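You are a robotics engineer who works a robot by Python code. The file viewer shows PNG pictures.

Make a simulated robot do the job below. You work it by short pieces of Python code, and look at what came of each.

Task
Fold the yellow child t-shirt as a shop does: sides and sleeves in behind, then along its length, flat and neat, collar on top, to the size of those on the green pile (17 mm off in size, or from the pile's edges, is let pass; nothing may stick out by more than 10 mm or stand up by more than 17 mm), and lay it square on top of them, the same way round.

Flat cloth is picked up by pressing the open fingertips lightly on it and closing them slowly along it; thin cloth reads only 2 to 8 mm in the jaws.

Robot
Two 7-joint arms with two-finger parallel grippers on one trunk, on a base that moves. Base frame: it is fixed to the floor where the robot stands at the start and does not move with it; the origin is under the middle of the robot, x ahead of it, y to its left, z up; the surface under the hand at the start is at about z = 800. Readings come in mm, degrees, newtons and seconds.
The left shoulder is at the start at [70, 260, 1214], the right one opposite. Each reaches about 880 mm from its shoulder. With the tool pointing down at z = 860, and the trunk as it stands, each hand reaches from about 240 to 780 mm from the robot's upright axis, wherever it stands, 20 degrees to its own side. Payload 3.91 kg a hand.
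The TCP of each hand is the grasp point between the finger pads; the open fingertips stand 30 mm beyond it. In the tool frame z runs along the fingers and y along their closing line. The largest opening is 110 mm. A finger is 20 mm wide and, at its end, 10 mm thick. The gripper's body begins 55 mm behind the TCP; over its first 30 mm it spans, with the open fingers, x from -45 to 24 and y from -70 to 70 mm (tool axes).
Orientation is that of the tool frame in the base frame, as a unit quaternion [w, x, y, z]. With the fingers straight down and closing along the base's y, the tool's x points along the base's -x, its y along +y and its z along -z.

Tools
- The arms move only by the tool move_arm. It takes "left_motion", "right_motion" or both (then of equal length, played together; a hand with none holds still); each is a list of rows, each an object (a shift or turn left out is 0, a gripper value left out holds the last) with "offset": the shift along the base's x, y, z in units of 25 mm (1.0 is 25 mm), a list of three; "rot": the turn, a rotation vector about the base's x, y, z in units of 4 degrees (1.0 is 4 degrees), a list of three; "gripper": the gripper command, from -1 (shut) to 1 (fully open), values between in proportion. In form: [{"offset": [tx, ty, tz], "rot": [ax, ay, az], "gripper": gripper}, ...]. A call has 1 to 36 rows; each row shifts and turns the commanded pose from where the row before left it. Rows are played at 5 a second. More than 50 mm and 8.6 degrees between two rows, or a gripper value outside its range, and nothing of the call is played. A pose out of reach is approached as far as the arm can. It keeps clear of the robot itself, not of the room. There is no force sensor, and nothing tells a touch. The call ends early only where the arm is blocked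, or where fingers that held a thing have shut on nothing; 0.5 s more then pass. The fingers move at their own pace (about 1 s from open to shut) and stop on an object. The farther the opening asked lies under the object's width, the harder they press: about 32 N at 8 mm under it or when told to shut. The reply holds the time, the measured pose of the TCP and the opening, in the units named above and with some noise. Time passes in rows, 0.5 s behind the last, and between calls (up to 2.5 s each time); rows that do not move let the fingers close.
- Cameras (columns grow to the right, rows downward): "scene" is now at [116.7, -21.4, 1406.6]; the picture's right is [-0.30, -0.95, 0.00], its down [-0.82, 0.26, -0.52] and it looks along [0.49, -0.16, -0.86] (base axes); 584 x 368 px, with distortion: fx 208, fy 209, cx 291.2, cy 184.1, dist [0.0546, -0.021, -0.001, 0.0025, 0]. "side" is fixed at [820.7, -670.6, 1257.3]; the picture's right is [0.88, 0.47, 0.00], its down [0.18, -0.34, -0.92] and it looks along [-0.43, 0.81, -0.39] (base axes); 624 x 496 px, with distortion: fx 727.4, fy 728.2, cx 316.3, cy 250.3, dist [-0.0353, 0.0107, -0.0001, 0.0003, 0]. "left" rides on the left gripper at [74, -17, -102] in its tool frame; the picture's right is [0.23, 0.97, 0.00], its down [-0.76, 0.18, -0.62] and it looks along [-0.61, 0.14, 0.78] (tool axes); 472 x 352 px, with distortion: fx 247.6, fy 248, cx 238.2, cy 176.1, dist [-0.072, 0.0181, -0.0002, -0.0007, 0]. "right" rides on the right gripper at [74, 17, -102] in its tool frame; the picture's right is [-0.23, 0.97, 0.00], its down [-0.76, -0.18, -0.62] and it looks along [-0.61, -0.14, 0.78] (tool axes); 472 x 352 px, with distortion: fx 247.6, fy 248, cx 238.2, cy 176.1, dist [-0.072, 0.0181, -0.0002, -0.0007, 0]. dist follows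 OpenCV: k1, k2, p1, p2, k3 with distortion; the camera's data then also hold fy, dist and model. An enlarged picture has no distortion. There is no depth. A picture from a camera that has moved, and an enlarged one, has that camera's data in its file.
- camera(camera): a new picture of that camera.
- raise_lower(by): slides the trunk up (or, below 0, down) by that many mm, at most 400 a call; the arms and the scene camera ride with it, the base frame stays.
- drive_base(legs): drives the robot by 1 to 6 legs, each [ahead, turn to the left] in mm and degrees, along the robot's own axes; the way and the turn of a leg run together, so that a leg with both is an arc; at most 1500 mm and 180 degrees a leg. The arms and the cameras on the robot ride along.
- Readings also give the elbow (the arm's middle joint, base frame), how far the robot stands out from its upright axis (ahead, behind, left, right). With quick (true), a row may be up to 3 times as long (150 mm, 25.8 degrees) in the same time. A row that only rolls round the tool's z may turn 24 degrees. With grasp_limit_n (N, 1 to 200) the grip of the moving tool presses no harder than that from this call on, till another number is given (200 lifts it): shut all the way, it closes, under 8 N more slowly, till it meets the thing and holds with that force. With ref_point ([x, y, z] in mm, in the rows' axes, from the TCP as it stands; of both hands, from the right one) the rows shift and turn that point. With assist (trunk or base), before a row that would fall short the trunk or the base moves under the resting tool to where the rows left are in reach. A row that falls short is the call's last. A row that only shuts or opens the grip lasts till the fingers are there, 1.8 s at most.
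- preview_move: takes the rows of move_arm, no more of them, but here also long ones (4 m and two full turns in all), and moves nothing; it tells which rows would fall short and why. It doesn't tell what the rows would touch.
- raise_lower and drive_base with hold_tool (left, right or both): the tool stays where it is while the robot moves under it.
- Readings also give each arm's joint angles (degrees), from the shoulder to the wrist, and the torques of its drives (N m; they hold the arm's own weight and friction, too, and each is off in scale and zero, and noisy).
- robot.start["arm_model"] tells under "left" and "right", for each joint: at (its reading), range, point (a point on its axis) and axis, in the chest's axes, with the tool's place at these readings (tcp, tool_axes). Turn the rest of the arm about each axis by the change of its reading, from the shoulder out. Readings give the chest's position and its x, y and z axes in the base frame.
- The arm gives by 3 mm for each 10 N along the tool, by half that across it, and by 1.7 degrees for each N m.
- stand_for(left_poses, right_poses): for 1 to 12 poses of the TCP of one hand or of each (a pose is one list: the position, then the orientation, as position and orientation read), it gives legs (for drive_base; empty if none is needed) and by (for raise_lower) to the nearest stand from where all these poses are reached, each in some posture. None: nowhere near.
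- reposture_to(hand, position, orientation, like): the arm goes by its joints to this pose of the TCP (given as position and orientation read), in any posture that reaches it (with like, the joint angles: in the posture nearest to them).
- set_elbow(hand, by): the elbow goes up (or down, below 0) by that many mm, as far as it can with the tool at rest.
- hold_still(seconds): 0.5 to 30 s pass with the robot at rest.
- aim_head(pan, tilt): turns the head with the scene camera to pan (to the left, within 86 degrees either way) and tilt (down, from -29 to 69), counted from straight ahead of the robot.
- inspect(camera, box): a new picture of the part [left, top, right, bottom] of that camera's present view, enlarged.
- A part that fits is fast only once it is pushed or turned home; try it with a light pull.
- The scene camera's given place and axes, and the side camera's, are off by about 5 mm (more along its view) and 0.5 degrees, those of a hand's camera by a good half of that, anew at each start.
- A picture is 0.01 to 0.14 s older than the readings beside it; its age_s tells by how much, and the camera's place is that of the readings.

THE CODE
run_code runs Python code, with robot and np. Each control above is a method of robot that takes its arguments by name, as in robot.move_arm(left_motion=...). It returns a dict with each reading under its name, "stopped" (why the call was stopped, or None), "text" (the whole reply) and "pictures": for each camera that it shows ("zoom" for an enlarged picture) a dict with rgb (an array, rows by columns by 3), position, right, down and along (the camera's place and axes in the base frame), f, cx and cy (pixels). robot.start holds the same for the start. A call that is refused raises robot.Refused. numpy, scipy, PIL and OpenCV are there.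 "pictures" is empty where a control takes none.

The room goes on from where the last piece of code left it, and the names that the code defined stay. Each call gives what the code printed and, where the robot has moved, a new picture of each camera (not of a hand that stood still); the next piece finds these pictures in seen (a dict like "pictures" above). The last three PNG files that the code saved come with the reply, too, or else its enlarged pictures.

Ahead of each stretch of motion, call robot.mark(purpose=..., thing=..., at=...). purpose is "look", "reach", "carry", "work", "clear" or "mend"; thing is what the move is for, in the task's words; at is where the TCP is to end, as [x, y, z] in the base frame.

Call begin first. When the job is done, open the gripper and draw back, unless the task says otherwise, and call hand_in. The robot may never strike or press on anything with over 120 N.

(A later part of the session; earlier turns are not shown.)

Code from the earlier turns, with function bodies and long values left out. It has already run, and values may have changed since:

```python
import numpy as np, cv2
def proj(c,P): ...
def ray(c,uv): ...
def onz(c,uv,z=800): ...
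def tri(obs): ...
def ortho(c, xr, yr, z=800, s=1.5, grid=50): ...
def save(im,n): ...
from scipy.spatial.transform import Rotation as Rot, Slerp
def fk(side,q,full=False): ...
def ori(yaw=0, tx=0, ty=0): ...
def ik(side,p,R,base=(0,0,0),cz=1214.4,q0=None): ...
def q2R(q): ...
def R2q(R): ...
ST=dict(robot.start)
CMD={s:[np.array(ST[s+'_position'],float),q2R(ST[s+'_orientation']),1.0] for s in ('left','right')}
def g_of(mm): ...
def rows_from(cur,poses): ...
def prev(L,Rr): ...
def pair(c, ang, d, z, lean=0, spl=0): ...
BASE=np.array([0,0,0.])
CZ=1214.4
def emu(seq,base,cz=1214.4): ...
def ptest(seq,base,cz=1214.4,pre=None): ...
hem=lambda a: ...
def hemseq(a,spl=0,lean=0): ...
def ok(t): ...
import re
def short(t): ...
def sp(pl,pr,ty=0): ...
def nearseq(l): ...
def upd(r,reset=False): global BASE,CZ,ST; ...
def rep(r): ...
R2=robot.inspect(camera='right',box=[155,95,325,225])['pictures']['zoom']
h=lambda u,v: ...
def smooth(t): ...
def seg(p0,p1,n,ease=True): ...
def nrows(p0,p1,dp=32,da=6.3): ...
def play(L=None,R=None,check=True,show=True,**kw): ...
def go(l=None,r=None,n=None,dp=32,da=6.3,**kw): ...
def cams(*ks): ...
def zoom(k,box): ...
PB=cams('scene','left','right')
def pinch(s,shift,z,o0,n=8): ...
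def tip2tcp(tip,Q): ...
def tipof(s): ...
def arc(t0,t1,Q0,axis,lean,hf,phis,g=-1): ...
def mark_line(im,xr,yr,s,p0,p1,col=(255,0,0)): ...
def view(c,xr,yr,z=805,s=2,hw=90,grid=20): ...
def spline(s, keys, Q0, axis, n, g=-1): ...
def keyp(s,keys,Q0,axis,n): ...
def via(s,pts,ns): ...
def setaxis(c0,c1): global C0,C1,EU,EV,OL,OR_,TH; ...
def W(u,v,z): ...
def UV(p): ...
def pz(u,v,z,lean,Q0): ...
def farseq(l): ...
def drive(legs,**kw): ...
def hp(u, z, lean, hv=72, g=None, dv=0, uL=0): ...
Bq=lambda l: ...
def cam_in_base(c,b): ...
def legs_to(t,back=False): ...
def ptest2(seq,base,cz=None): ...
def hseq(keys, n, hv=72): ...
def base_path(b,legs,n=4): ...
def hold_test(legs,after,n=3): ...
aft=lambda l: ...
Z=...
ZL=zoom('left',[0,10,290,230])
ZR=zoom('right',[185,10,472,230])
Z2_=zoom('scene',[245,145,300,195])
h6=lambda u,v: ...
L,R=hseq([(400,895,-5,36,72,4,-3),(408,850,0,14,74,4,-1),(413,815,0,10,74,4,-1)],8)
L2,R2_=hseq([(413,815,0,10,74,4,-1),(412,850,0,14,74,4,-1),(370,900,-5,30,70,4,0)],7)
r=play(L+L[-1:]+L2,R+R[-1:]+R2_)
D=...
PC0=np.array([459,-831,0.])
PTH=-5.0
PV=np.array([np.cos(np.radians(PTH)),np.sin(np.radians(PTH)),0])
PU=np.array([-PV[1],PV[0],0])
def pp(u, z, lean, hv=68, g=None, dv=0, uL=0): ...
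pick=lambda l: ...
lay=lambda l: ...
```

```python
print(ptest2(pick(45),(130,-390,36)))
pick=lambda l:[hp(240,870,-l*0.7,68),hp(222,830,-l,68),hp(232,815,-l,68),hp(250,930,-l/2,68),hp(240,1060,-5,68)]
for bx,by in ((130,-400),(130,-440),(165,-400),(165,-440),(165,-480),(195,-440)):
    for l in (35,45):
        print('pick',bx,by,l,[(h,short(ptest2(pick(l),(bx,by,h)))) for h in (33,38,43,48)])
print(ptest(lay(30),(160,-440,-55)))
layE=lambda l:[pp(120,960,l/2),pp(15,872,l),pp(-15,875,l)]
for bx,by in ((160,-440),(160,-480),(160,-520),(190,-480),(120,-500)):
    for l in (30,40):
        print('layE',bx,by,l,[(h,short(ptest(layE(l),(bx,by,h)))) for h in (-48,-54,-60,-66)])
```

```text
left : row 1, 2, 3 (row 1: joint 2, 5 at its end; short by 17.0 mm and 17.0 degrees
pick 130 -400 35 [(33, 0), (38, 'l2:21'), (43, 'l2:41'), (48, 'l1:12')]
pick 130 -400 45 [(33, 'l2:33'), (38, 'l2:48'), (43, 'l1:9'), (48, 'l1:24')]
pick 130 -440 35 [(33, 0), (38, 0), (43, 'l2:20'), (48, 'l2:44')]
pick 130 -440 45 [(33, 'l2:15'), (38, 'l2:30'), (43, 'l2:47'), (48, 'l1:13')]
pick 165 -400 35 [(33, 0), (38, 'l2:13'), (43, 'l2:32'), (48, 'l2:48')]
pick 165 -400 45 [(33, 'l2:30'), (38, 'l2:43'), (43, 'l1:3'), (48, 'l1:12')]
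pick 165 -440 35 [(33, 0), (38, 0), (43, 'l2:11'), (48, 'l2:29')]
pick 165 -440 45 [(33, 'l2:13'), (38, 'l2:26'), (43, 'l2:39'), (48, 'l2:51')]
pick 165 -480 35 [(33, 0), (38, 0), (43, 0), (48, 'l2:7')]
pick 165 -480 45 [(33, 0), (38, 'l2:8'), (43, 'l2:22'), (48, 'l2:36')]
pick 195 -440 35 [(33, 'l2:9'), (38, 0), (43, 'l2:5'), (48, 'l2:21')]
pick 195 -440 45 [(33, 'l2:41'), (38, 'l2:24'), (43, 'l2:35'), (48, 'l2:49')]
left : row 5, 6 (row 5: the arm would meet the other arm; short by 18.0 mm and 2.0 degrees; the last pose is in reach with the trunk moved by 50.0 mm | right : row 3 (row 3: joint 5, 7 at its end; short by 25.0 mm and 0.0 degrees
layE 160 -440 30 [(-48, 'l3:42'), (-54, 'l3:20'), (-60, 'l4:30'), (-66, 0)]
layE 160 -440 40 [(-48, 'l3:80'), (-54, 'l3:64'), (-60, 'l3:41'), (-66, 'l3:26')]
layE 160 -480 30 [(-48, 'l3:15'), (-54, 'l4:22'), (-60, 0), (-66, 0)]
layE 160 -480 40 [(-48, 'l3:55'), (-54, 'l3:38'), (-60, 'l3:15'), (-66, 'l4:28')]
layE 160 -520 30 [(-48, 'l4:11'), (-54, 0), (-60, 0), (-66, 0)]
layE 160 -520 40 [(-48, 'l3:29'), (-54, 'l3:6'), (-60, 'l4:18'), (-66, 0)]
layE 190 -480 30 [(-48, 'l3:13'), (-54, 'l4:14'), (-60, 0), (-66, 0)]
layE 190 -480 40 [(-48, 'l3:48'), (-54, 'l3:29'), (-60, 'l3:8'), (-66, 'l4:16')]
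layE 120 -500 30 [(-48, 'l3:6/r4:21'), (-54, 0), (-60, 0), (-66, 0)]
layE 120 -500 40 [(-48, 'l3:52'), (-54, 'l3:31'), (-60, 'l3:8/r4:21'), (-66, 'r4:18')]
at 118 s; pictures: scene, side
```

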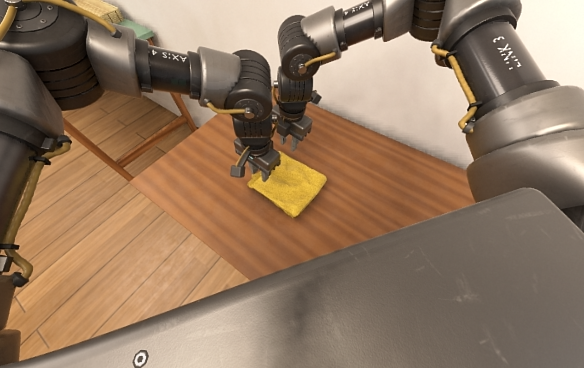

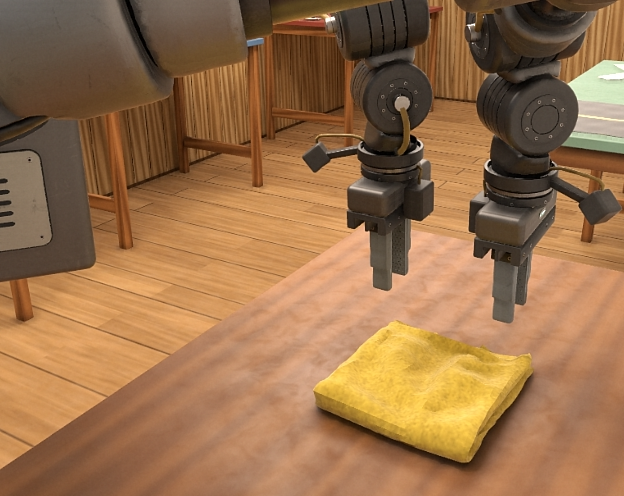

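```python
lay=lambda l0,l1:[pp(235,1085,l0),pp(230,1050,l0),pp(120,960,(l0+l1)/2),pp(12,872,l1),pp(-15,875,l1)]
for bx,by in ((160,-470),(160,-500),(130,-480),(185,-480)):
    for l0,l1 in ((30,30),(45,30),(45,22)):
        print('lay',bx,by,l0,l1,[(h,short(ptest(lay(l0,l1),(bx,by,h)))) for h in (-52,-56,-60,-64)])
print(ptest(lay(45,30),(160,-480,-60)))
```

```text
lay 160 -470 30 30 [(-52, 'l5:17'), (-56, 'l6:23'), (-60, 0), (-64, 0)]
lay 160 -470 45 30 [(-52, 'l5:37'), (-56, 'l6:23'), (-60, 0), (-64, 0)]
lay 160 -470 45 22 [(-52, 0), (-56, 0), (-60, 0), (-64, 0)]
lay 160 -500 30 30 [(-52, 'l6:12/r2:23'), (-56, 0), (-60, 0), (-64, 0)]
lay 160 -500 45 30 [(-52, 'l6:12'), (-56, 0), (-60, 0), (-64, 0)]
lay 160 -500 45 22 [(-52, 0), (-56, 0), (-60, 0), (-64, 0)]
lay 130 -480 30 30 [(-52, 'l5:16'), (-56, 'l6:23'), (-60, 0), (-64, 0)]
lay 130 -480 45 30 [(-52, 'l5:38'), (-56, 'l6:23'), (-60, 0), (-64, 0)]
lay 130 -480 45 22 [(-52, 0), (-56, 0), (-60, 0), (-64, 0)]
lay 185 -480 30 30 [(-52, 'l6:20/r2:35'), (-56, 'l6:4/r2:12'), (-60, 0), (-64, 0)]
lay 185 -480 45 30 [(-52, 'l6:20/r2:6'), (-56, 'l6:4'), (-60, 0), (-64, 0)]
lay 185 -480 45 22 [(-52, 'r2:6'), (-56, 0), (-60, 0), (-64, 0)]
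every row is in reach
at 118 s; pictures: scene, side
```

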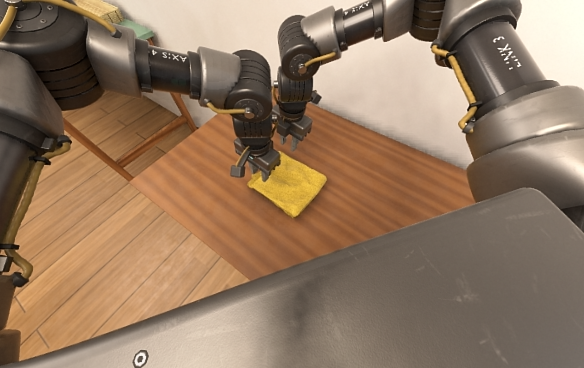

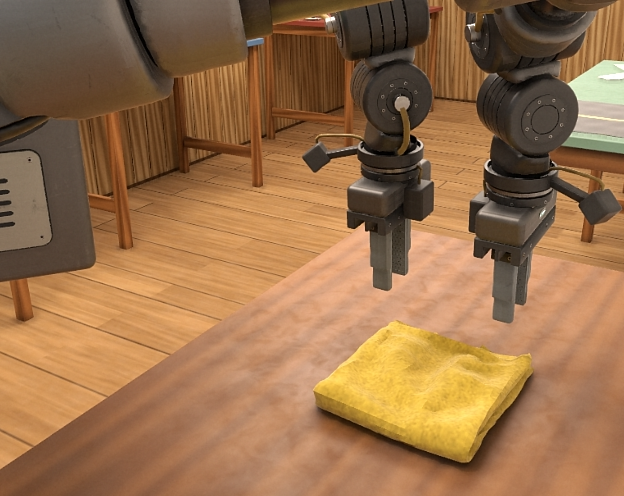

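```python
pick=lambda l:[hp(240,870,-l*0.7,68),hp(215,830,-l,68),hp(232,812,-l,68),hp(262,930,-35,68),hp(270,1060,-30,68)]
lg=[[-120,30],[-90,-10]]
bp=base_path(BASE,lg,6); b=bp[-1]; print(np.round(b),[round(p[0]-72*np.cos(np.radians(p[2]))+116*np.sin(np.radians(p[2]))) for p in bp])
for l in (40,45): print(l,[(h,short(ptest2(pick(l),(b[0],b[1],h)))) for h in (28,31,34,37)])
print([(h,short(ptest(lay(35,35),(b[0],b[1],h)))) for h in (-60,-64,-68)])
```

```text
[ 139. -488.   70.] [254, 254, 255, 257, 260, 264, 259, 253, 246, 239, 232, 224]
40 [(28, 0), (31, 0), (34, 0), (37, 0)]
45 [(28, 0), (31, 0), (34, 0), (37, 'l2:8')]
[(-60, 'l6:25'), (-64, 0), (-68, 0)]
at 118 s; pictures: scene, side
```

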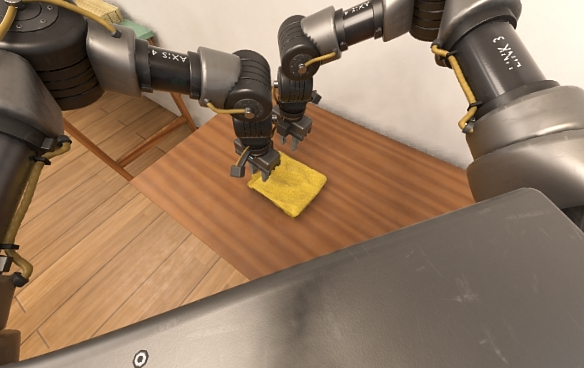

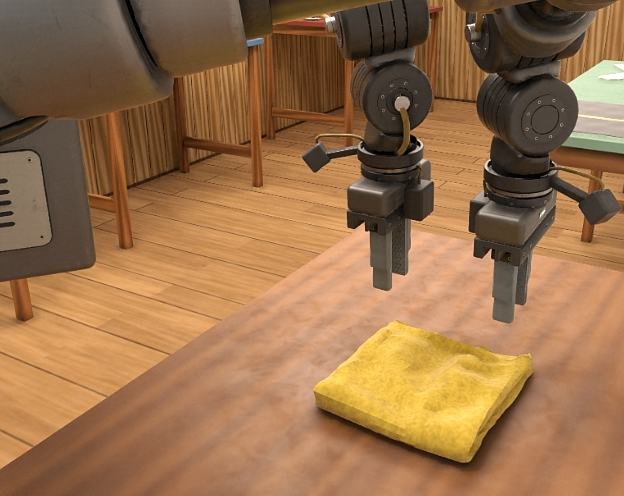

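```python
robot.mark(purpose='reach',thing='fold end of the folded yellow t-shirt',at=[520,-135,865])
r=drive(lg+[[0,-39]])
l,rr=hp(208,842,-42,68,g=g_of(44),dv=3)
r=go(l,rr)
if r:
    P=cams('left','right'); D=zoom('side',[280,330,560,496])
    save(D['rgb'],'a.png')
    save(np.hstack([view(P['left'],(480,720),(-160,0),z=812,s=3,grid=10),view(P['right'],(480,720),(-160,0),z=812,s=3,grid=10)]),'c.png')
```

```text
stopped None base [138.4, -488.4, 31.1] cz 1214.0
left [549.1, -278.9, 930.5] dev [0. 0. 0.] rotdev [0. 0. 0.] open 30.4 q [103.2, -9.4, -112.3, 94.1, -68.4, 8.0, 137.9]
right [678.1, -334.4, 930.2] dev [0. 0. 0.] rotdev [0. 0. 0.] open 30.1 q [103.7, 19.6, -117.6, 99.5, -61.6, 5.6, 44.1]
stopped None base [138.3, -488.4, 31.2] cz 1212.6
left [520.1, -139.9, 863.1] dev [ 0.7  0.5 -1.2] rotdev [-0.   0.1 -0.1] open 42.3 q [96.1, -19.0, -134.5, 90.7, -83.8, -7.0, 164.1]
right [654.6, -150.7, 864.2] dev [-0.3  0.7 -0.1] rotdev [-0.2 -0.3 -0. ] open 44.1 q [85.3, 13.7, -115.1, 85.9, -22.9, -14.6, 12.1]
at 125 s; pictures: scene, right, left, side, a.png, c.png
```

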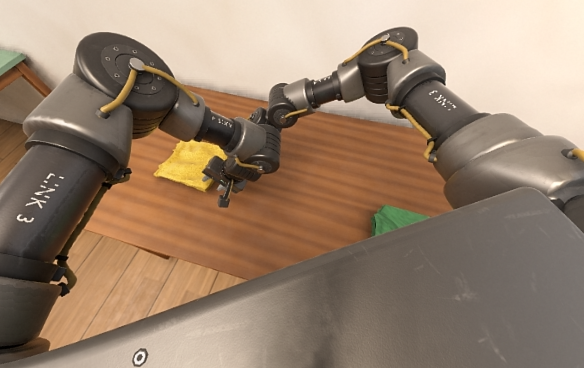

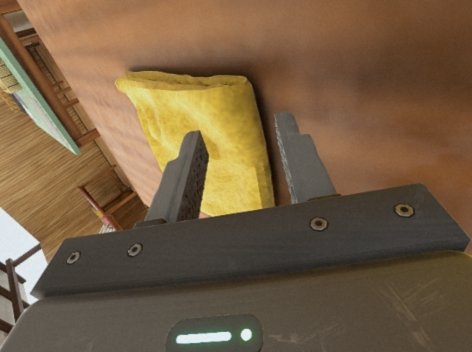

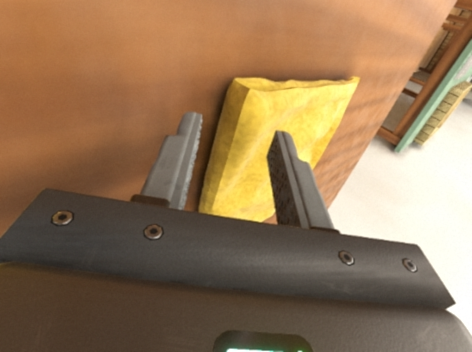

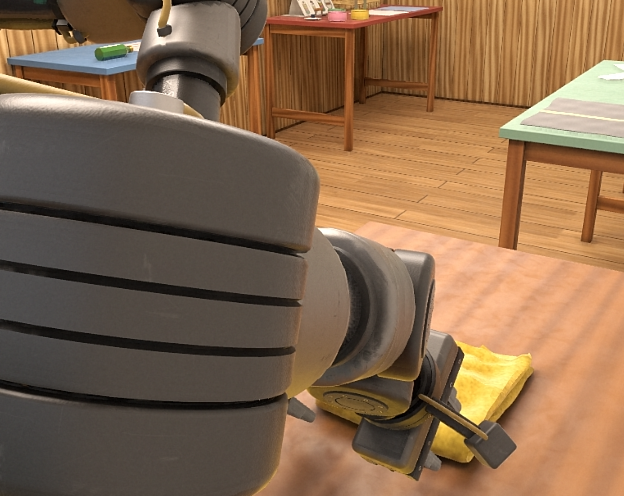

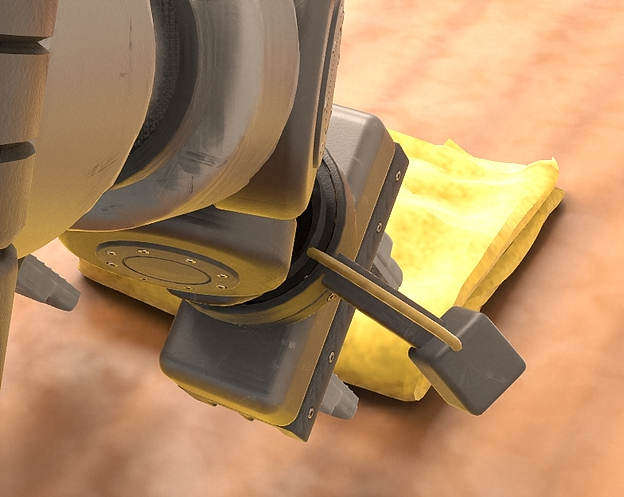

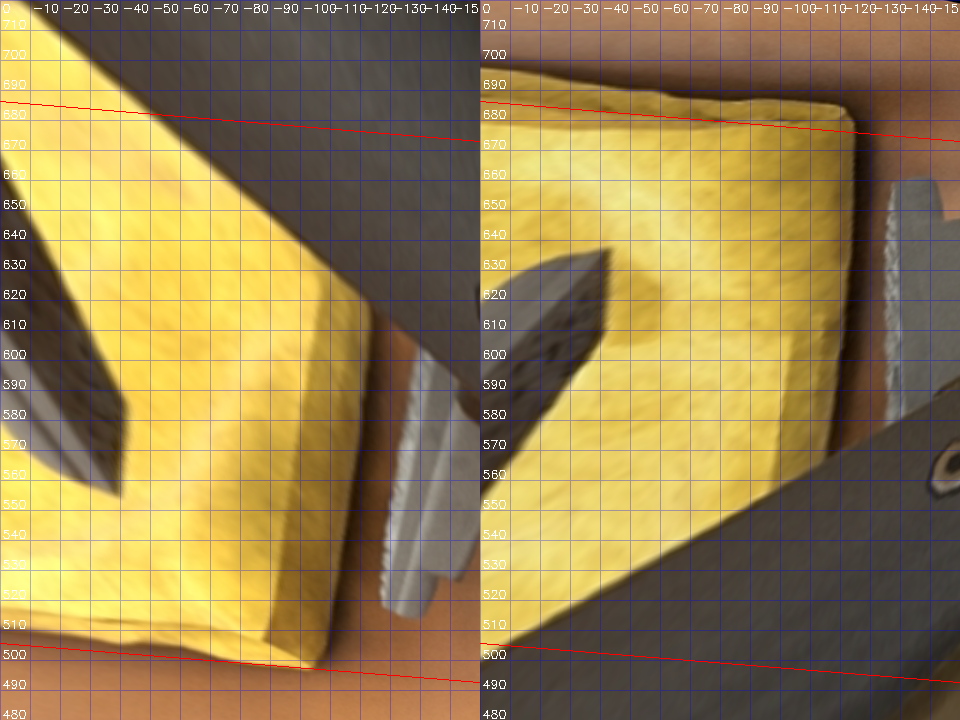

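```python
robot.mark(purpose='reach',thing='fold end of the folded yellow t-shirt',at=[522,-108,842])
U0=224.2; ULs=-1.8
L,R=hseq([(208,842,-42,44,68,3,0),(U0+16.3-10,823,-42,44,68,4,ULs),(U0+16.3,820,-42,44,68,4,ULs)],7)
r=play(L,R)
if r:
    ZR=zoom('right',[150,50,350,210]); ZL=zoom('left',[150,50,350,210])
    save(np.hstack([ZL['rgb'],ZR['rgb']]),'b.png')
```

```text
stopped None base [138.3, -488.4, 31.1] cz 1212.7
left [523.0, -107.8, 843.8] dev [-0.1 -1.5  1.5] rotdev [-0.2  0.2 -0.2] open 42.3 q [93.9, -15.6, -137.3, 88.1, -80.7, -10.2, 159.9]
right [658.0, -124.2, 844.5] dev [-0.4 -3.3  2.2] rotdev [-0.2 -0.  -0.1] open 44.1 q [82.4, 9.1, -114.8, 76.8, -22.1, -11.2, 10.2]
at 127 s; pictures: scene, right, left, side, b.png
```

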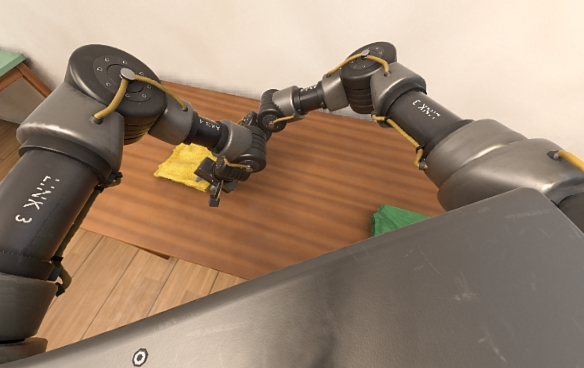

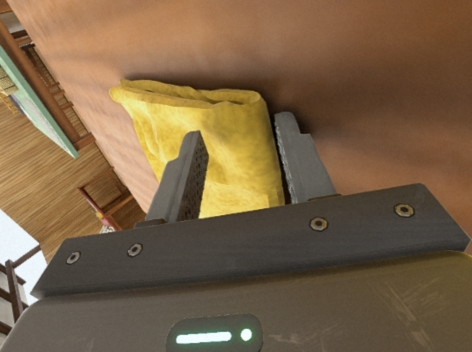

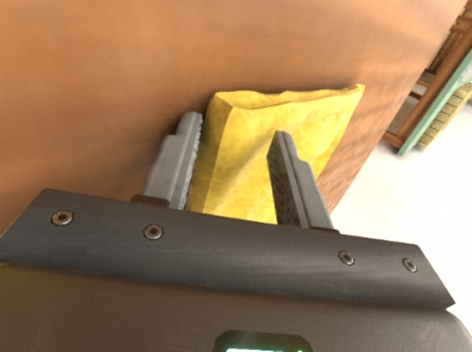

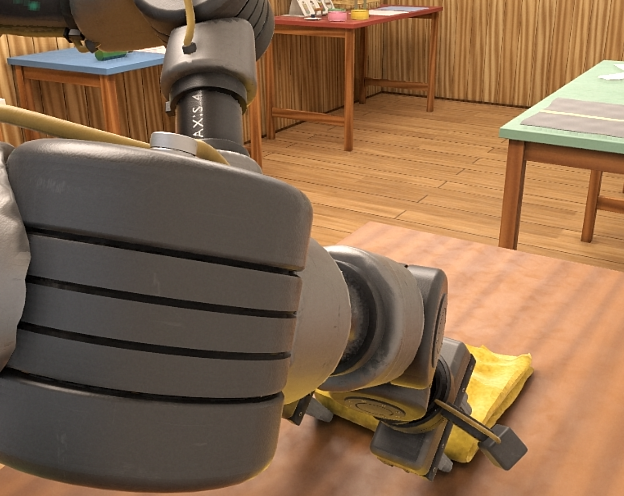

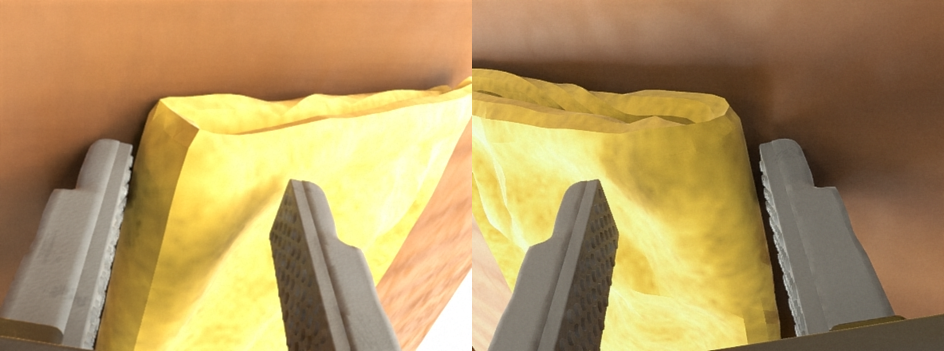

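```python
U1=U0+3.5
L,R=hseq([(U0+16.3,820,-42,44,68,4,ULs),(U1+14.5,819.8,-42,38,68,4,ULs+0.5),(U1+12.8,817.5,-42,31.5,68,4,ULs+0.5),(U1+11.3,815.3,-42,25,68,4,ULs+0.5),(U1+13.8,813,-42,18,68,4,ULs+0.5),(U1+16.3,810.5,-42,10,68,4,ULs+0.5),(U1+17,810,-42,0,68,4,ULs+0.5)],9)
r=play(L+L[-1:]*2,R+R[-1:]*2)
if r:
    ZR=zoom('right',[150,50,350,210]); ZL=zoom('left',[150,50,350,210])
    save(np.hstack([ZL['rgb'],ZR['rgb']]),'b.png')
```

```text
stopped None base [138.3, -488.4, 31.2] cz 1212.6
left [523.8, -102.5, 832.6] dev [0.4 0.2 0.3] rotdev [-0.   0.1 -0.1] open 8.4 q [92.5, -15.5, -138.3, 86.5, -80.1, -11.1, 159.1]
right [658.8, -115.9, 834.5] dev [0.  0.3 2.2] rotdev [0.3 0.  0.1] open 7.0 q [81.0, 8.0, -114.8, 74.0, -21.0, -10.4, 9.1]
at 135 s; pictures: scene, right, left, side, b.png
```

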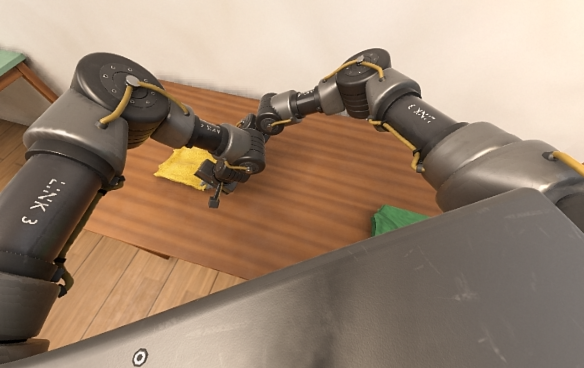

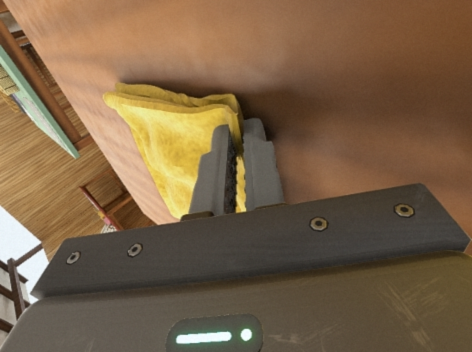

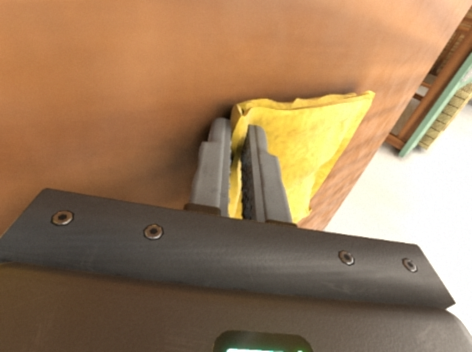

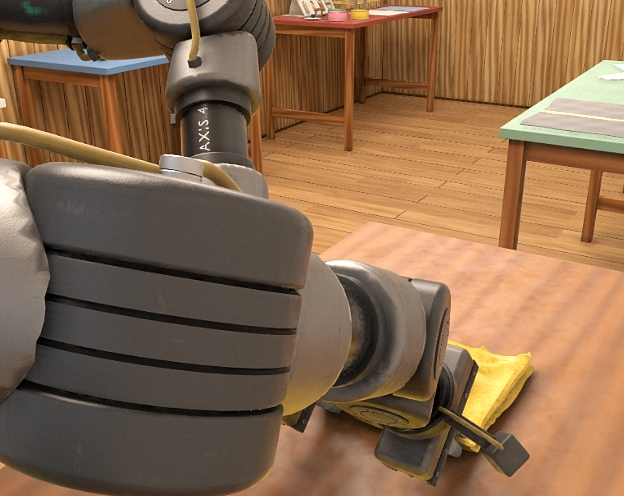

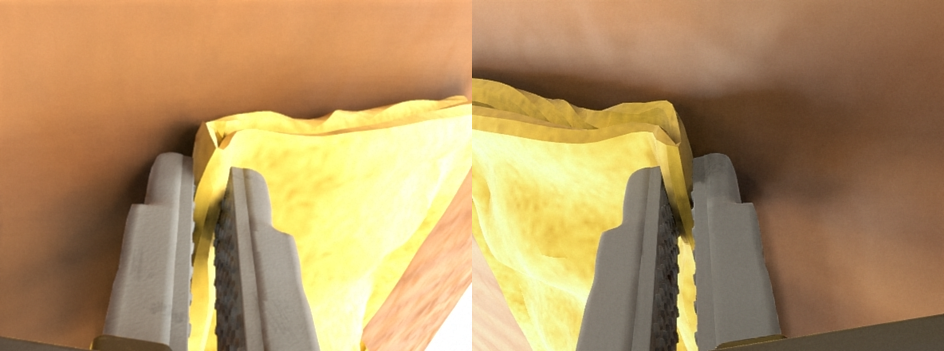

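```python
robot.mark(purpose='carry',thing='folded yellow t-shirt to the green pile',at=[470,-835,900])
for ue,le in ((320,-32),(300,-32),(285,-32),(270,-32)):
    L,R=hseq([(U1+17,810,-42,0,68,4,ULs+0.5),(U1+17+0.25*(ue-245),865,-40,0,68,4,ULs+0.5),(U1+17+0.6*(ue-245),950,-36,0,68,4,ULs+0.5),(U1+17+0.9*(ue-245),1020,-33,0,68,4,ULs+0.5),(ue,1068,le,0,68,4,ULs+0.5)],16)
    t=prev(L,R); print(ue,t[:100])
    if 'short' not in t: break
r=play(L,R)
if r:
    Z=zoom('scene',[130,70,290,210]); save(Z['rgb'],'a.png')
```

```text
320 every row is in reach
stopped None base [138.3, -488.4, 31.2] cz 1214.0
left [530.2, -22.3, 1092.8] dev [ 0.4  1.1 -0.6] rotdev [-0.2  0.1 -0.2] open 8.0 q [128.7, 2.4, -132.2, 99.1, -72.6, 13.1, 137.9]
right [666.3, -37.2, 1093.9] dev [ 1.1 -0.2  0.5] rotdev [0.2 0.1 0.1] open 6.6 q [107.4, -9.1, -108.0, 50.3, -50.8, 20.2, 17.8]
at 139 s; pictures: scene, right, left, side, a.png
```

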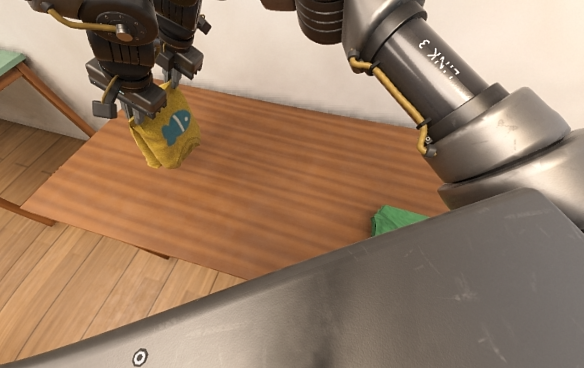

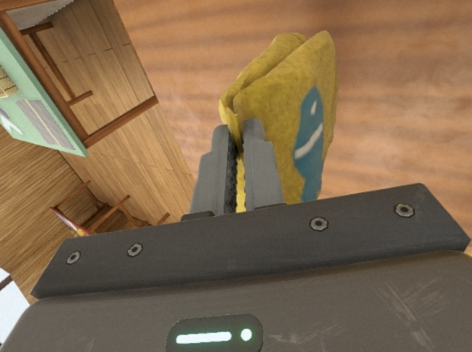

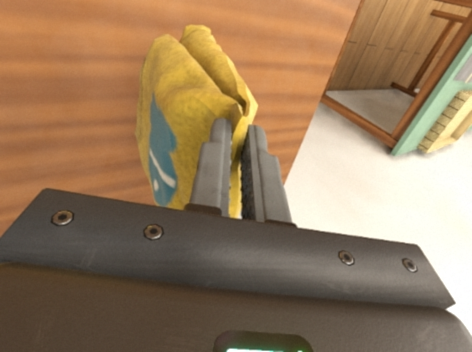

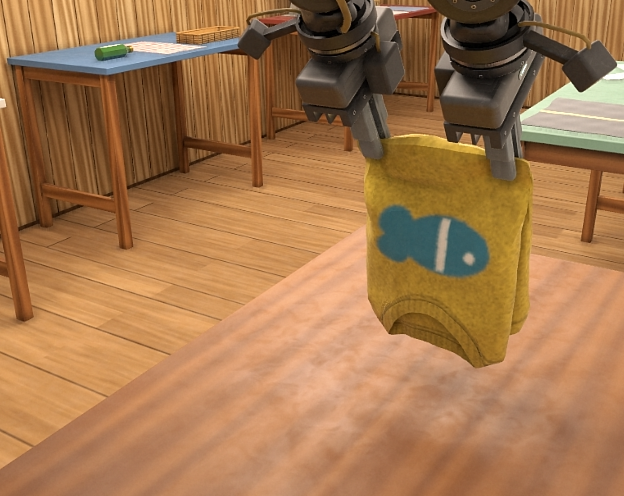

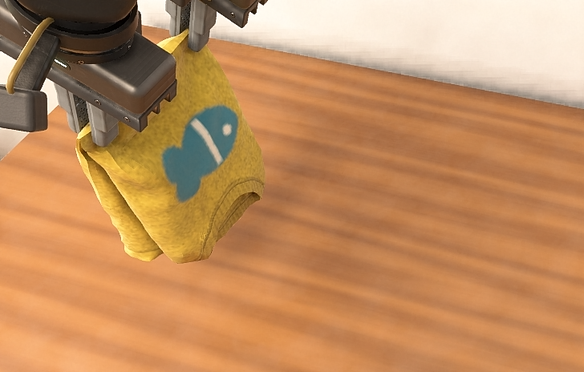

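```python
D=zoom('side',[340,110,560,390]); Z=zoom('scene',[135,110,215,180]); save(D['rgb'],'a.png'); save(Z['rgb'],'b.png')
print(tipof('left'),tipof('right'))
```

```text
[ 531.09476107   -7.5881335  1068.        ] [ 666.44315528  -21.13701488 1068.        ]
at 140 s; pictures: a.png, b.png
```

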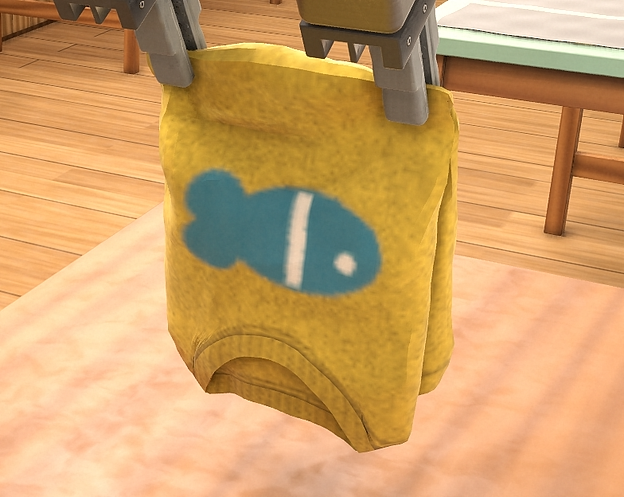

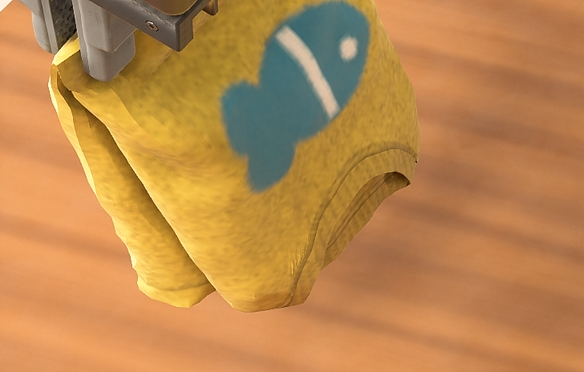

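```python
print('collar near',tri([(D,(207,392)),(Z,(303,303))]))
print('collar far',tri([(D,(361,451)),(Z,(410,184))]))
print('eye',tri([(D,(344,264)),(Z,(348,48))]))
print('left outer fingertip',tri([(D,(178,86)),(Z,(105,80))]), CMD['left'][0]+CMD['left'][1].apply([0,-14,30]),CMD['left'][0]+CMD['left'][1].apply([0,14,30]))
print('shoulder near',tri([(D,(168,335)),(Z,(235,308))]))
def rel_pose(pr,dh):
    B=Rot.from_euler('z',dh,degrees=True); c=np.array([BASE[0],BASE[1],0])
    return tuple((B.apply(p[0]-c)+c,B*p[1],-1.0) for p in pr)
def pair_path(p0,p1,n):
    # rigid motion of the pair of grips
    def fr(p):
        tl=p[0][0]+p[0][1].apply([0,0,30]); tr=p[1][0]+p[1][1].apply([0,0,30]); e=tl-tr
        return (tl+tr)/2,np.arctan2(e[1],e[0]),np.linalg.norm(e)
    c0,a0,d0=fr(p0);c1,a1,d1=fr(p1); da=(a1-a0+np.pi)%(2*np.pi)-np.pi; out=[[],[]]
    for i in range(1,n+1):
        s=0.3*i/n+0.7*smooth(i/n); a=a0+da*s; c=c0+(c1-c0)*s; e=np.array([np.cos(a),np.sin(a),0])*(d0+(d1-d0)*s)/2
        for k,sg in ((0,1),(1,-1)):
            q0=Rot.from_euler('z',-a0)*p0[k][1]; q1=Rot.from_euler('z',-a1)*p1[k][1]
            Q=Rot.from_euler('z',a)*Rot.from_rotvec((q1*q0.inv()).as_rotvec()*s)*q0
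            out[k].append((tip2tcp(c+sg*e,Q),Q,-1.0))
    return out
cur=((CMD['left'][0],CMD['left'][1],-1),(CMD['right'][0],CMD['right'][1],-1))
for hd in (-62,-65,-68):
  for u0,l0 in ((255,35),(255,42)):
    tgt=rel_pose(pp(u0,1075,l0),BASE[2]-hd)
    L,R=pair_path(cur,tgt,12)
    seq=[pp(235,1050,l0),pp(120,960,(l0+35)/2),pp(12,872,35),pp(-20,878,35)]
    l2,r2=emu(seq,(BASE[0],BASE[1],hd),CZ)
    t=prev(L+l2,R+r2); print(hd,u0,l0,re.sub(r'; (another|with assist|no other|the trunk)[^\n]*','',t)[:260])
```

```text
collar near (array([551.9343566 ,  10.64730139, 848.14939488]), [array([-1.6,  1.9]), array([-1.7, -2.3])])
collar far (array([658.55139364,  -5.31356962, 843.70434218]), [array([-1.8,  2.2]), array([-1.6, -2.4])])
eye (array([645.45265481, -29.46439219, 973.8945258 ]), [array([-0.5,  0.7]), array([-0.5, -0.9])])
left outer fingertip (array([ 531.89164319,   -7.03733318, 1052.3128276 ]), [array([-2.5,  3.9]), array([-3.8, -5.8])]) [ 530.13819604  -19.42220954 1060.5811303 ] [ 532.05132611    4.24594254 1075.4188697 ]
shoulder near (array([520.95099178,  18.88896883, 879.79561436]), [array([ 0.2, -0.3]), array([0.3, 0.3])])
-62 255 35 left hand would fall short: row 16 (row 16: the arm would meet the other arm; short by 20.0 mm and 0.0 degrees; the last pose is in reach with the trunk moved by 100.0 mm
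right hand would fall short: row 6, 7, 8, 9, 10 (row 6: the arm would meet the robot's bo
-62 255 42 left hand would fall short: row 16 (row 16: the arm would meet the other arm; short by 20.0 mm and 0.0 degrees; the last pose is in reach with the trunk moved by 100.0 mm
right hand would fall short: row 5, 6, 7, 8, 9, 10 (row 5: the arm would meet the robot's
-65 255 35 left hand would fall short: row 16 (row 16: the arm would meet the other arm; short by 6.0 mm and 0.0 degrees; the last pose is in reach with the trunk moved by 50.0 mm
right hand would fall short: row 6, 7, 8, 9, 10, 11 (row 6: the arm would meet the robot's 
-65 255 42 left hand would fall short: row 16 (row 16: the arm would meet the other arm; short by 6.0 mm and 0.0 degrees; the last pose is in reach with the trunk moved by 50.0 mm
right hand would fall short: row 5, 6, 7, 8, 9, 10, 11, 12 (row 5: the arm would meet the r
-68 255 35 right hand would fall short: row 5, 6, 7, 8, 9, 10, 11, 12, 13 (row 5: the arm would meet the robot's body; short by 8.0 mm and 2.0 degrees
-68 255 42 right hand would fall short: row 5, 6, 7, 8, 9, 10, 11, 12, 13 (row 5: the arm would meet the robot's body; short by 34.0 mm and 8.0 degrees
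at 140 s; pictures: scene, side
```

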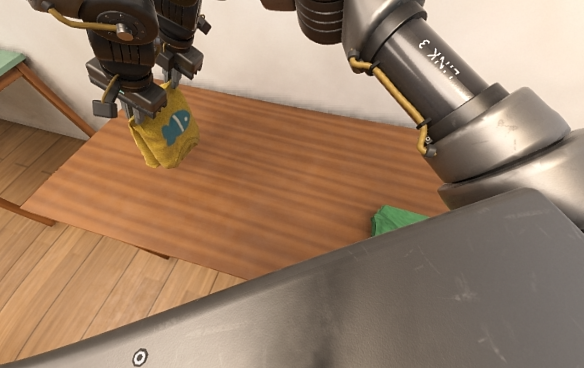

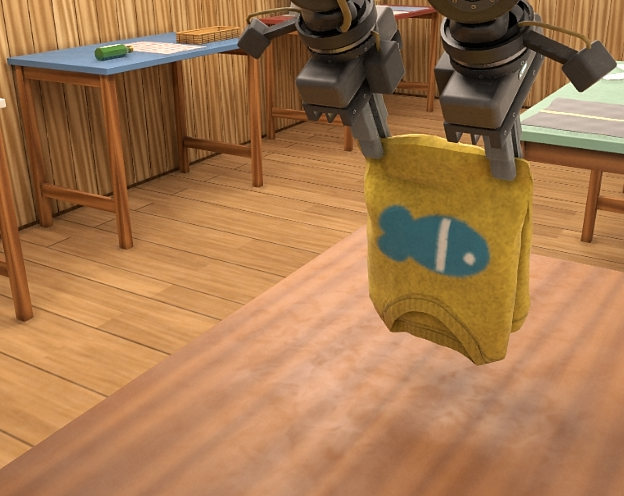

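```python
def relpair(a,l,ang,z,lean,hv=68):
    B=Rot.from_euler('z',BASE[2],degrees=True); c=B.apply([a,l,0])+[BASE[0],BASE[1],z]; A_=ang+BASE[2]
    e=np.array([np.cos(np.radians(A_)),np.sin(np.radians(A_)),0]); out=[]
    for sg,yaw in ((1,A_-180),(-1,A_)):
        Q=Rot.from_rotvec(e*np.radians(lean))*ori(yaw); out.append((tip2tcp(c+sg*hv*e,Q),Q,-1.0))
    return tuple(out)
clean=lambda t:re.sub(r'; (another|with assist|no other|the trunk)[^\n]*','',t).replace(' (1 is at the shoulder)','').replace('hand would fall short','').replace('\n',' | ')
for hd in (-65,):
 for mid in ((470,150,105,0),(450,120,90,20),(480,200,95,10)):
  for u0,l0 in ((255,35),(245,45)):
    tgt=rel_pose(pp(u0,1070,l0),BASE[2]-hd); m=relpair(mid[0],mid[1],mid[2],1070,mid[3])
    L,R=pair_path(cur,m,4); L2,R2_=pair_path(m,tgt,6)
    seq=[pp(235,1050,l0),pp(120,960,(l0+33)/2),pp(12,872,33),pp(-18,878,33)]
    l2,r2=emu(seq,(BASE[0],BASE[1],hd),CZ)
    print(hd,mid,u0,l0,clean(prev(L+L2+l2,R+R2_+r2))[:260])
```

```text
-65 (470, 150, 105, 0) 255 35 every row is in reach
-65 (470, 150, 105, 0) 245 45 every row is in reach
-65 (450, 120, 90, 20) 255 35 every row is in reach
-65 (450, 120, 90, 20) 245 45 every row is in reach
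-65 (480, 200, 95, 10) 255 35 right : row 3, 4, 5, 6, 7, 8 (row 3: the arm would meet the robot's body; short by 59.0 mm and 20.0 degrees
-65 (480, 200, 95, 10) 245 45 left : row 12 (row 12: the arm would meet the other arm; short by 112.0 mm and 5.0 degrees; the last pose is in reach with the trunk moved by 50.0 mm | right : row 3, 4, 5, 6, 7, 8, 9, 10, 11, 12 (row 3: the arm would meet the robot's body; short by 59.0 mm an
at 140 s; pictures: scene, side
```

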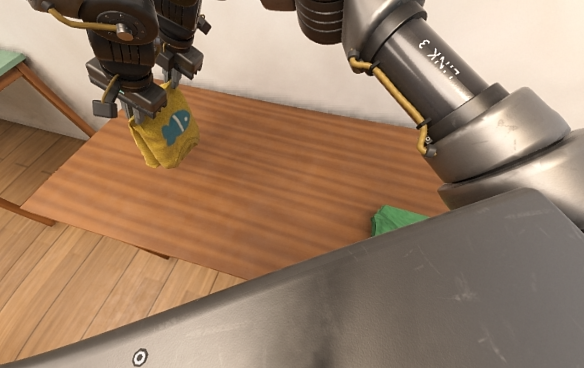

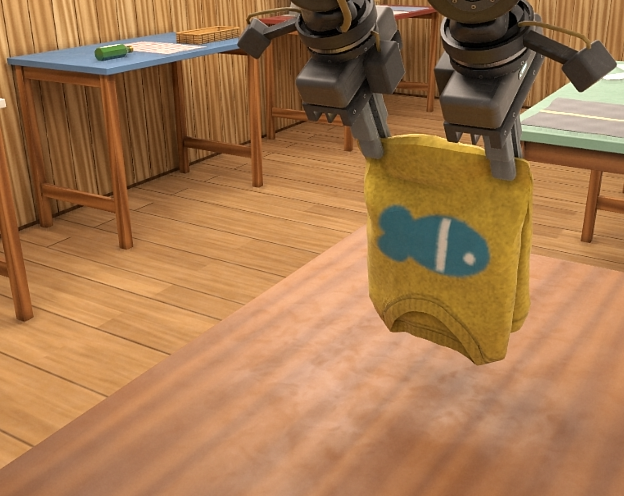

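```python
cur=lambda:((CMD['left'][0],CMD['left'][1],-1),(CMD['right'][0],CMD['right'][1],-1))
m=relpair(460,135,100,1072,5)
L,R=pair_path(cur(),m,14)
r=play(L,R)
if r:
    r=drive([[0,-45]])
    tgt=rel_pose(pp(262,1072,36),BASE[2]+65)
    L,R=pair_path(cur(),tgt,14)
    seq=[pp(235,1050,36),pp(120,960,34),pp(12,872,33),pp(-18,878,33)]
    l2,r2=emu(seq,(BASE[0],BASE[1],-65),CZ)
    print(clean(prev(L+l2,R+r2)))
    PE=cams('scene','left','right','side')
```

```text
stopped None base [138.3, -488.4, 31.2] cz 1214.0
left [419.6, -80.7, 1102.0] dev [0.6 1.  0.1] rotdev [0.2 0.2 0.1] open 7.7 q [134.1, 25.0, -125.7, 116.5, -59.1, 33.9, 97.0]
right [508.2, -184.0, 1102.5] dev [-0.4  0.1  0.6] rotdev [ 0.  -0.1  0.3] open 6.6 q [122.3, -12.1, -108.8, 79.2, -71.3, 40.5, 81.6]
stopped None base [137.6, -490.0, -14.3] cz 1214.0
left [625.8, -404.2, 1101.6] dev [0. 0. 0.] rotdev [0. 0. 0.] open 7.3 q [134.0, 25.1, -125.6, 116.7, -59.0, 33.8, 96.7]
right [615.0, -539.7, 1102.6] dev [0. 0. 0.] rotdev [0. 0. 0.] open 6.6 q [122.3, -12.2, -108.8, 78.9, -71.4, 40.7, 81.5]
every row is in reach
at 147 s; pictures: scene, right, left, side
```

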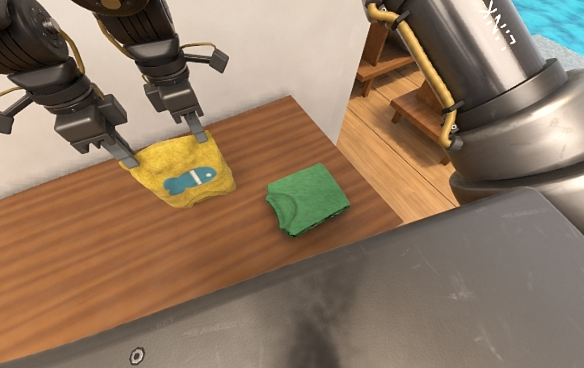

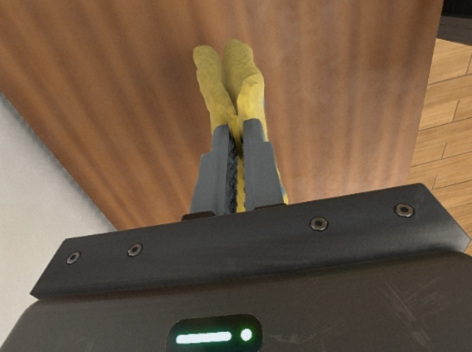

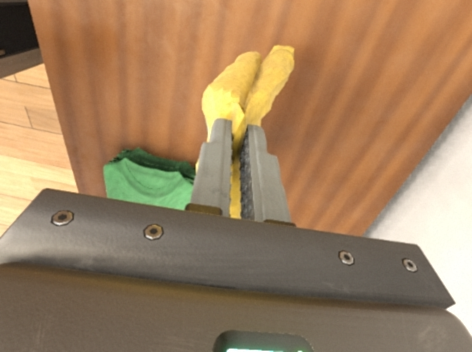

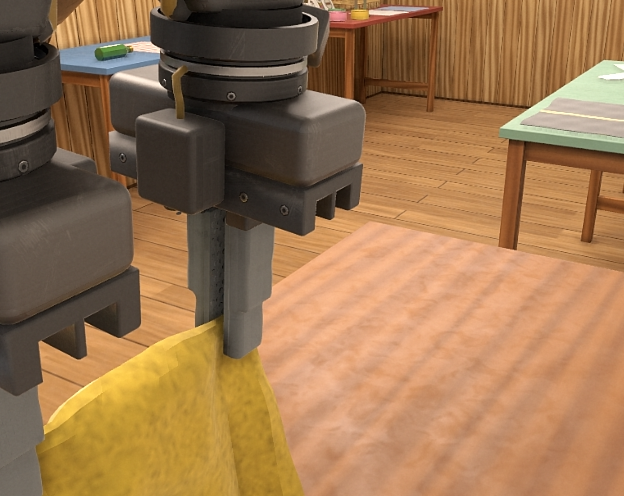

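```python
def pview(c,z=852,s=2.2,grid=20,xr=(340,600),yr=(-880,-560)):
    im=ortho(c,xr,yr,z=z,s=s,grid=grid)
    pts=[(386,-635),(374,-820),(545,-837),(564,-650),(528,-619),(429,-608),(386,-635)]
    for a_,b_ in zip(pts[:-1],pts[1:]): mark_line(im,xr,yr,s,a_,b_)
    return im
Zp=zoom('scene',[255,150,365,250]); save(pview(Zp),'a.png')
r=play(L,R)
print(ST['left_elbow'],ST['right_elbow'])
e=np.array(ST['left_elbow'],float)
for dh in (0,-15,-30,-51): print(dh,np.round(Rot.from_euler('z',dh,degrees=True).apply(e-[BASE[0],BASE[1],0])+[BASE[0],BASE[1],0]))
```

```text
stopped None base [137.6, -490.0, -14.2] cz 1214.2
left [477.6, -238.5, 1096.1] dev [-0.  -0.6 -0.2] rotdev [ 0.1 -0.2  0. ] open 7.3 q [137.3, 33.2, -129.6, 142.5, -71.7, 49.0, 60.8]
right [382.2, -335.9, 1096.5] dev [-0.5 -0.6  0.2] rotdev [-0.1  0.1  0.1] open 6.3 q [100.9, -19.8, -78.8, 101.4, -60.2, 25.8, 163.4]
[547.0, -130.0, 1443.0] [508.0, -689.0, 1285.0]
0 [ 547. -130. 1443.]
-15 [ 626. -248. 1443.]
-30 [ 672. -383. 1443.]
-51 [ 675. -582. 1443.]
at 152 s; pictures: scene, right, left, side, a.png
```

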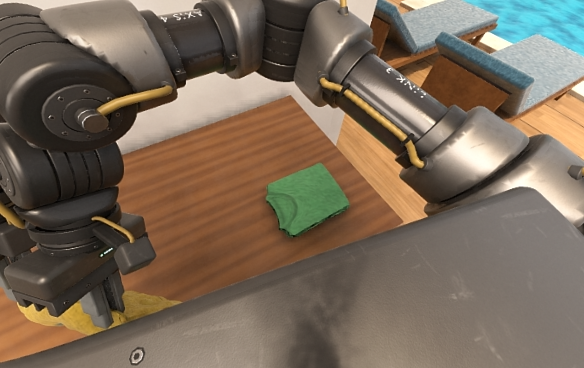

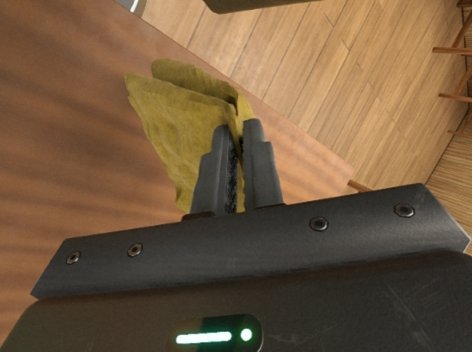

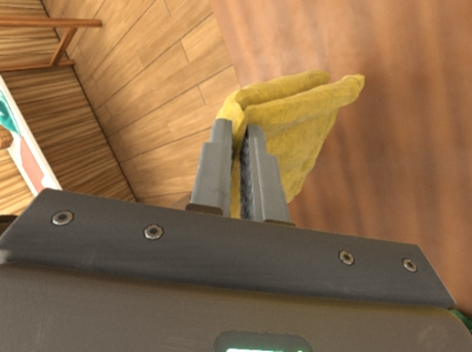

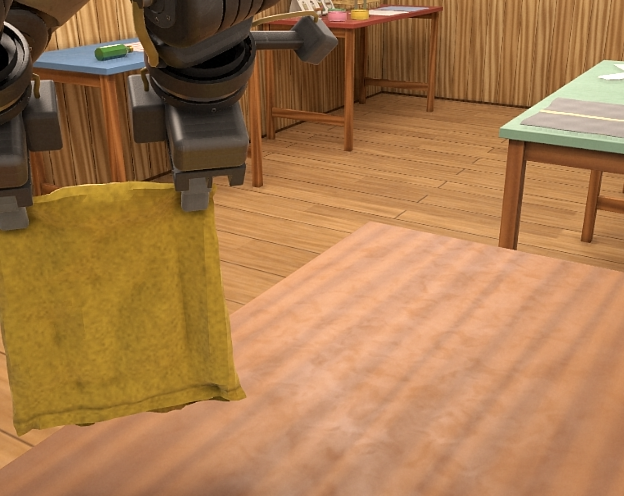

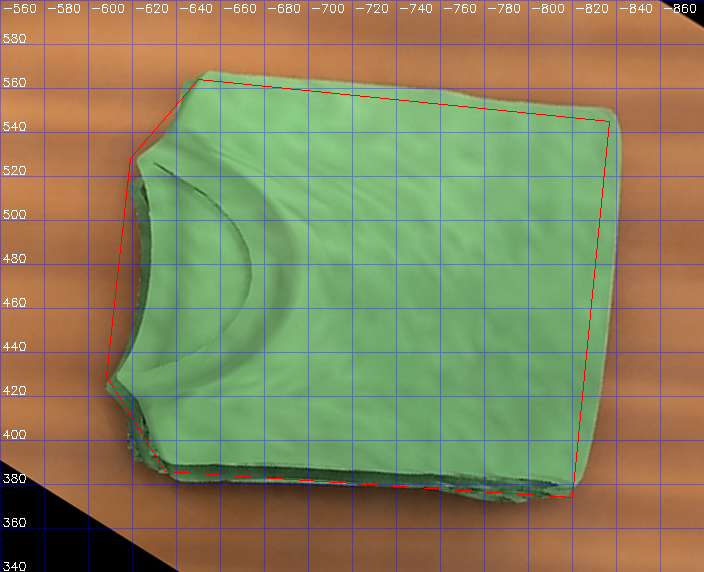

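```python
c=cams('side')['side']; tl,tr=tipof('left'),tipof('right'); n=np.cross(tl-tr,[0,0,1]); n/=np.linalg.norm(n)
for uv in [(245,396),(17,433),(130,408),(120,183)]:
    d=ray(c,uv); print(uv,np.round(c['position']+d*((tl-c['position'])@n)/(d@n)))
r=drive([[0,-65-BASE[2]]])
def PUV(p): d=np.array([p[0],p[1],0])-PC0; return np.round([d@PU,d@PV,p[2]],1)
print(PUV(tipof('left')),PUV(tipof('right')))
```

```text
(245, 396) [ 492. -198.  868.]
(17, 433) [ 352. -341.  870.]
(130, 408) [ 419. -273.  876.]
(120, 183) [ 428. -263. 1084.]
stopped None base [135.4, -487.0, -65.5] cz 1214.2
left [545.3, -597.6, 1096.1] dev [0. 0. 0.] rotdev [0. 0. 0.] open 7.3 q [137.3, 33.2, -129.6, 142.5, -71.7, 49.2, 60.8]
right [410.0, -584.0, 1096.0] dev [0. 0. 0.] rotdev [0. 0. 0.] open 6.3 q [100.8, -19.8, -78.8, 101.6, -60.2, 25.4, 163.7]
[ 257.7   65.9 1071.8] [ 259.4  -70.1 1071.7]
at 156 s; pictures: scene, right, left, side
```

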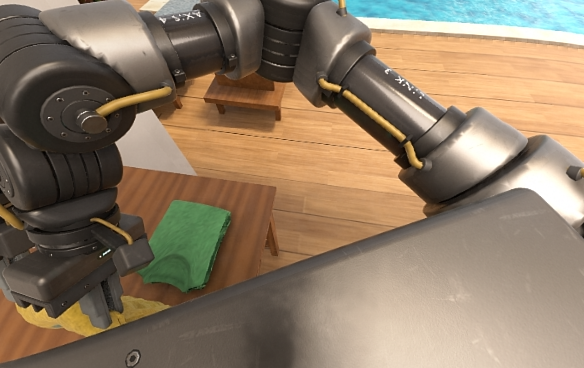

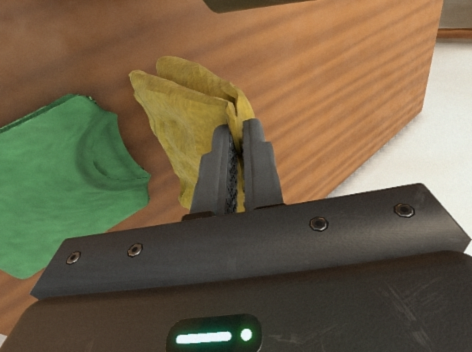

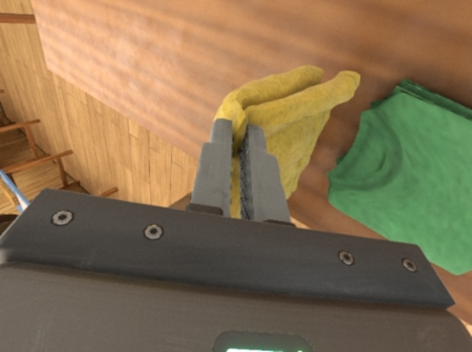

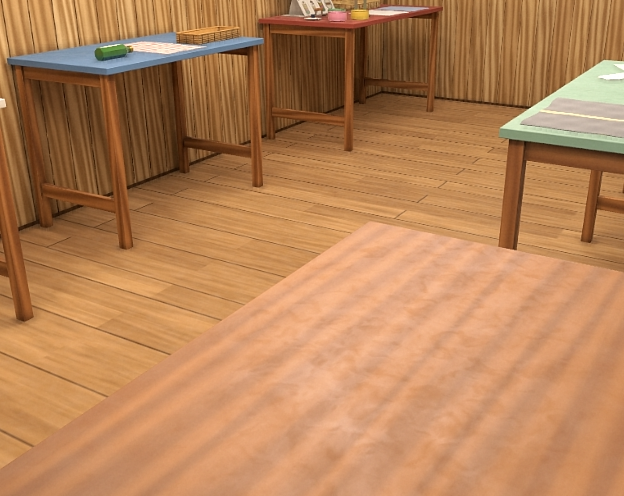

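```python
ZR=zoom('right',[0,40,260,290]); ZL=zoom('left',[212,40,472,290])
save(cv2.resize(ZR['rgb'],None,fx=2,fy=2,interpolation=cv2.INTER_CUBIC),'a.png');save(cv2.resize(ZL['rgb'],None,fx=2,fy=2,interpolation=cv2.INTER_CUBIC),'b.png')
save(np.hstack([pview(ZL,s=1.8,yr=(-880,-540)),pview(ZR,s=1.8,yr=(-880,-540))]),'c.png')
```

```text
at 158 s; pictures: a.png, b.png, c.png
```

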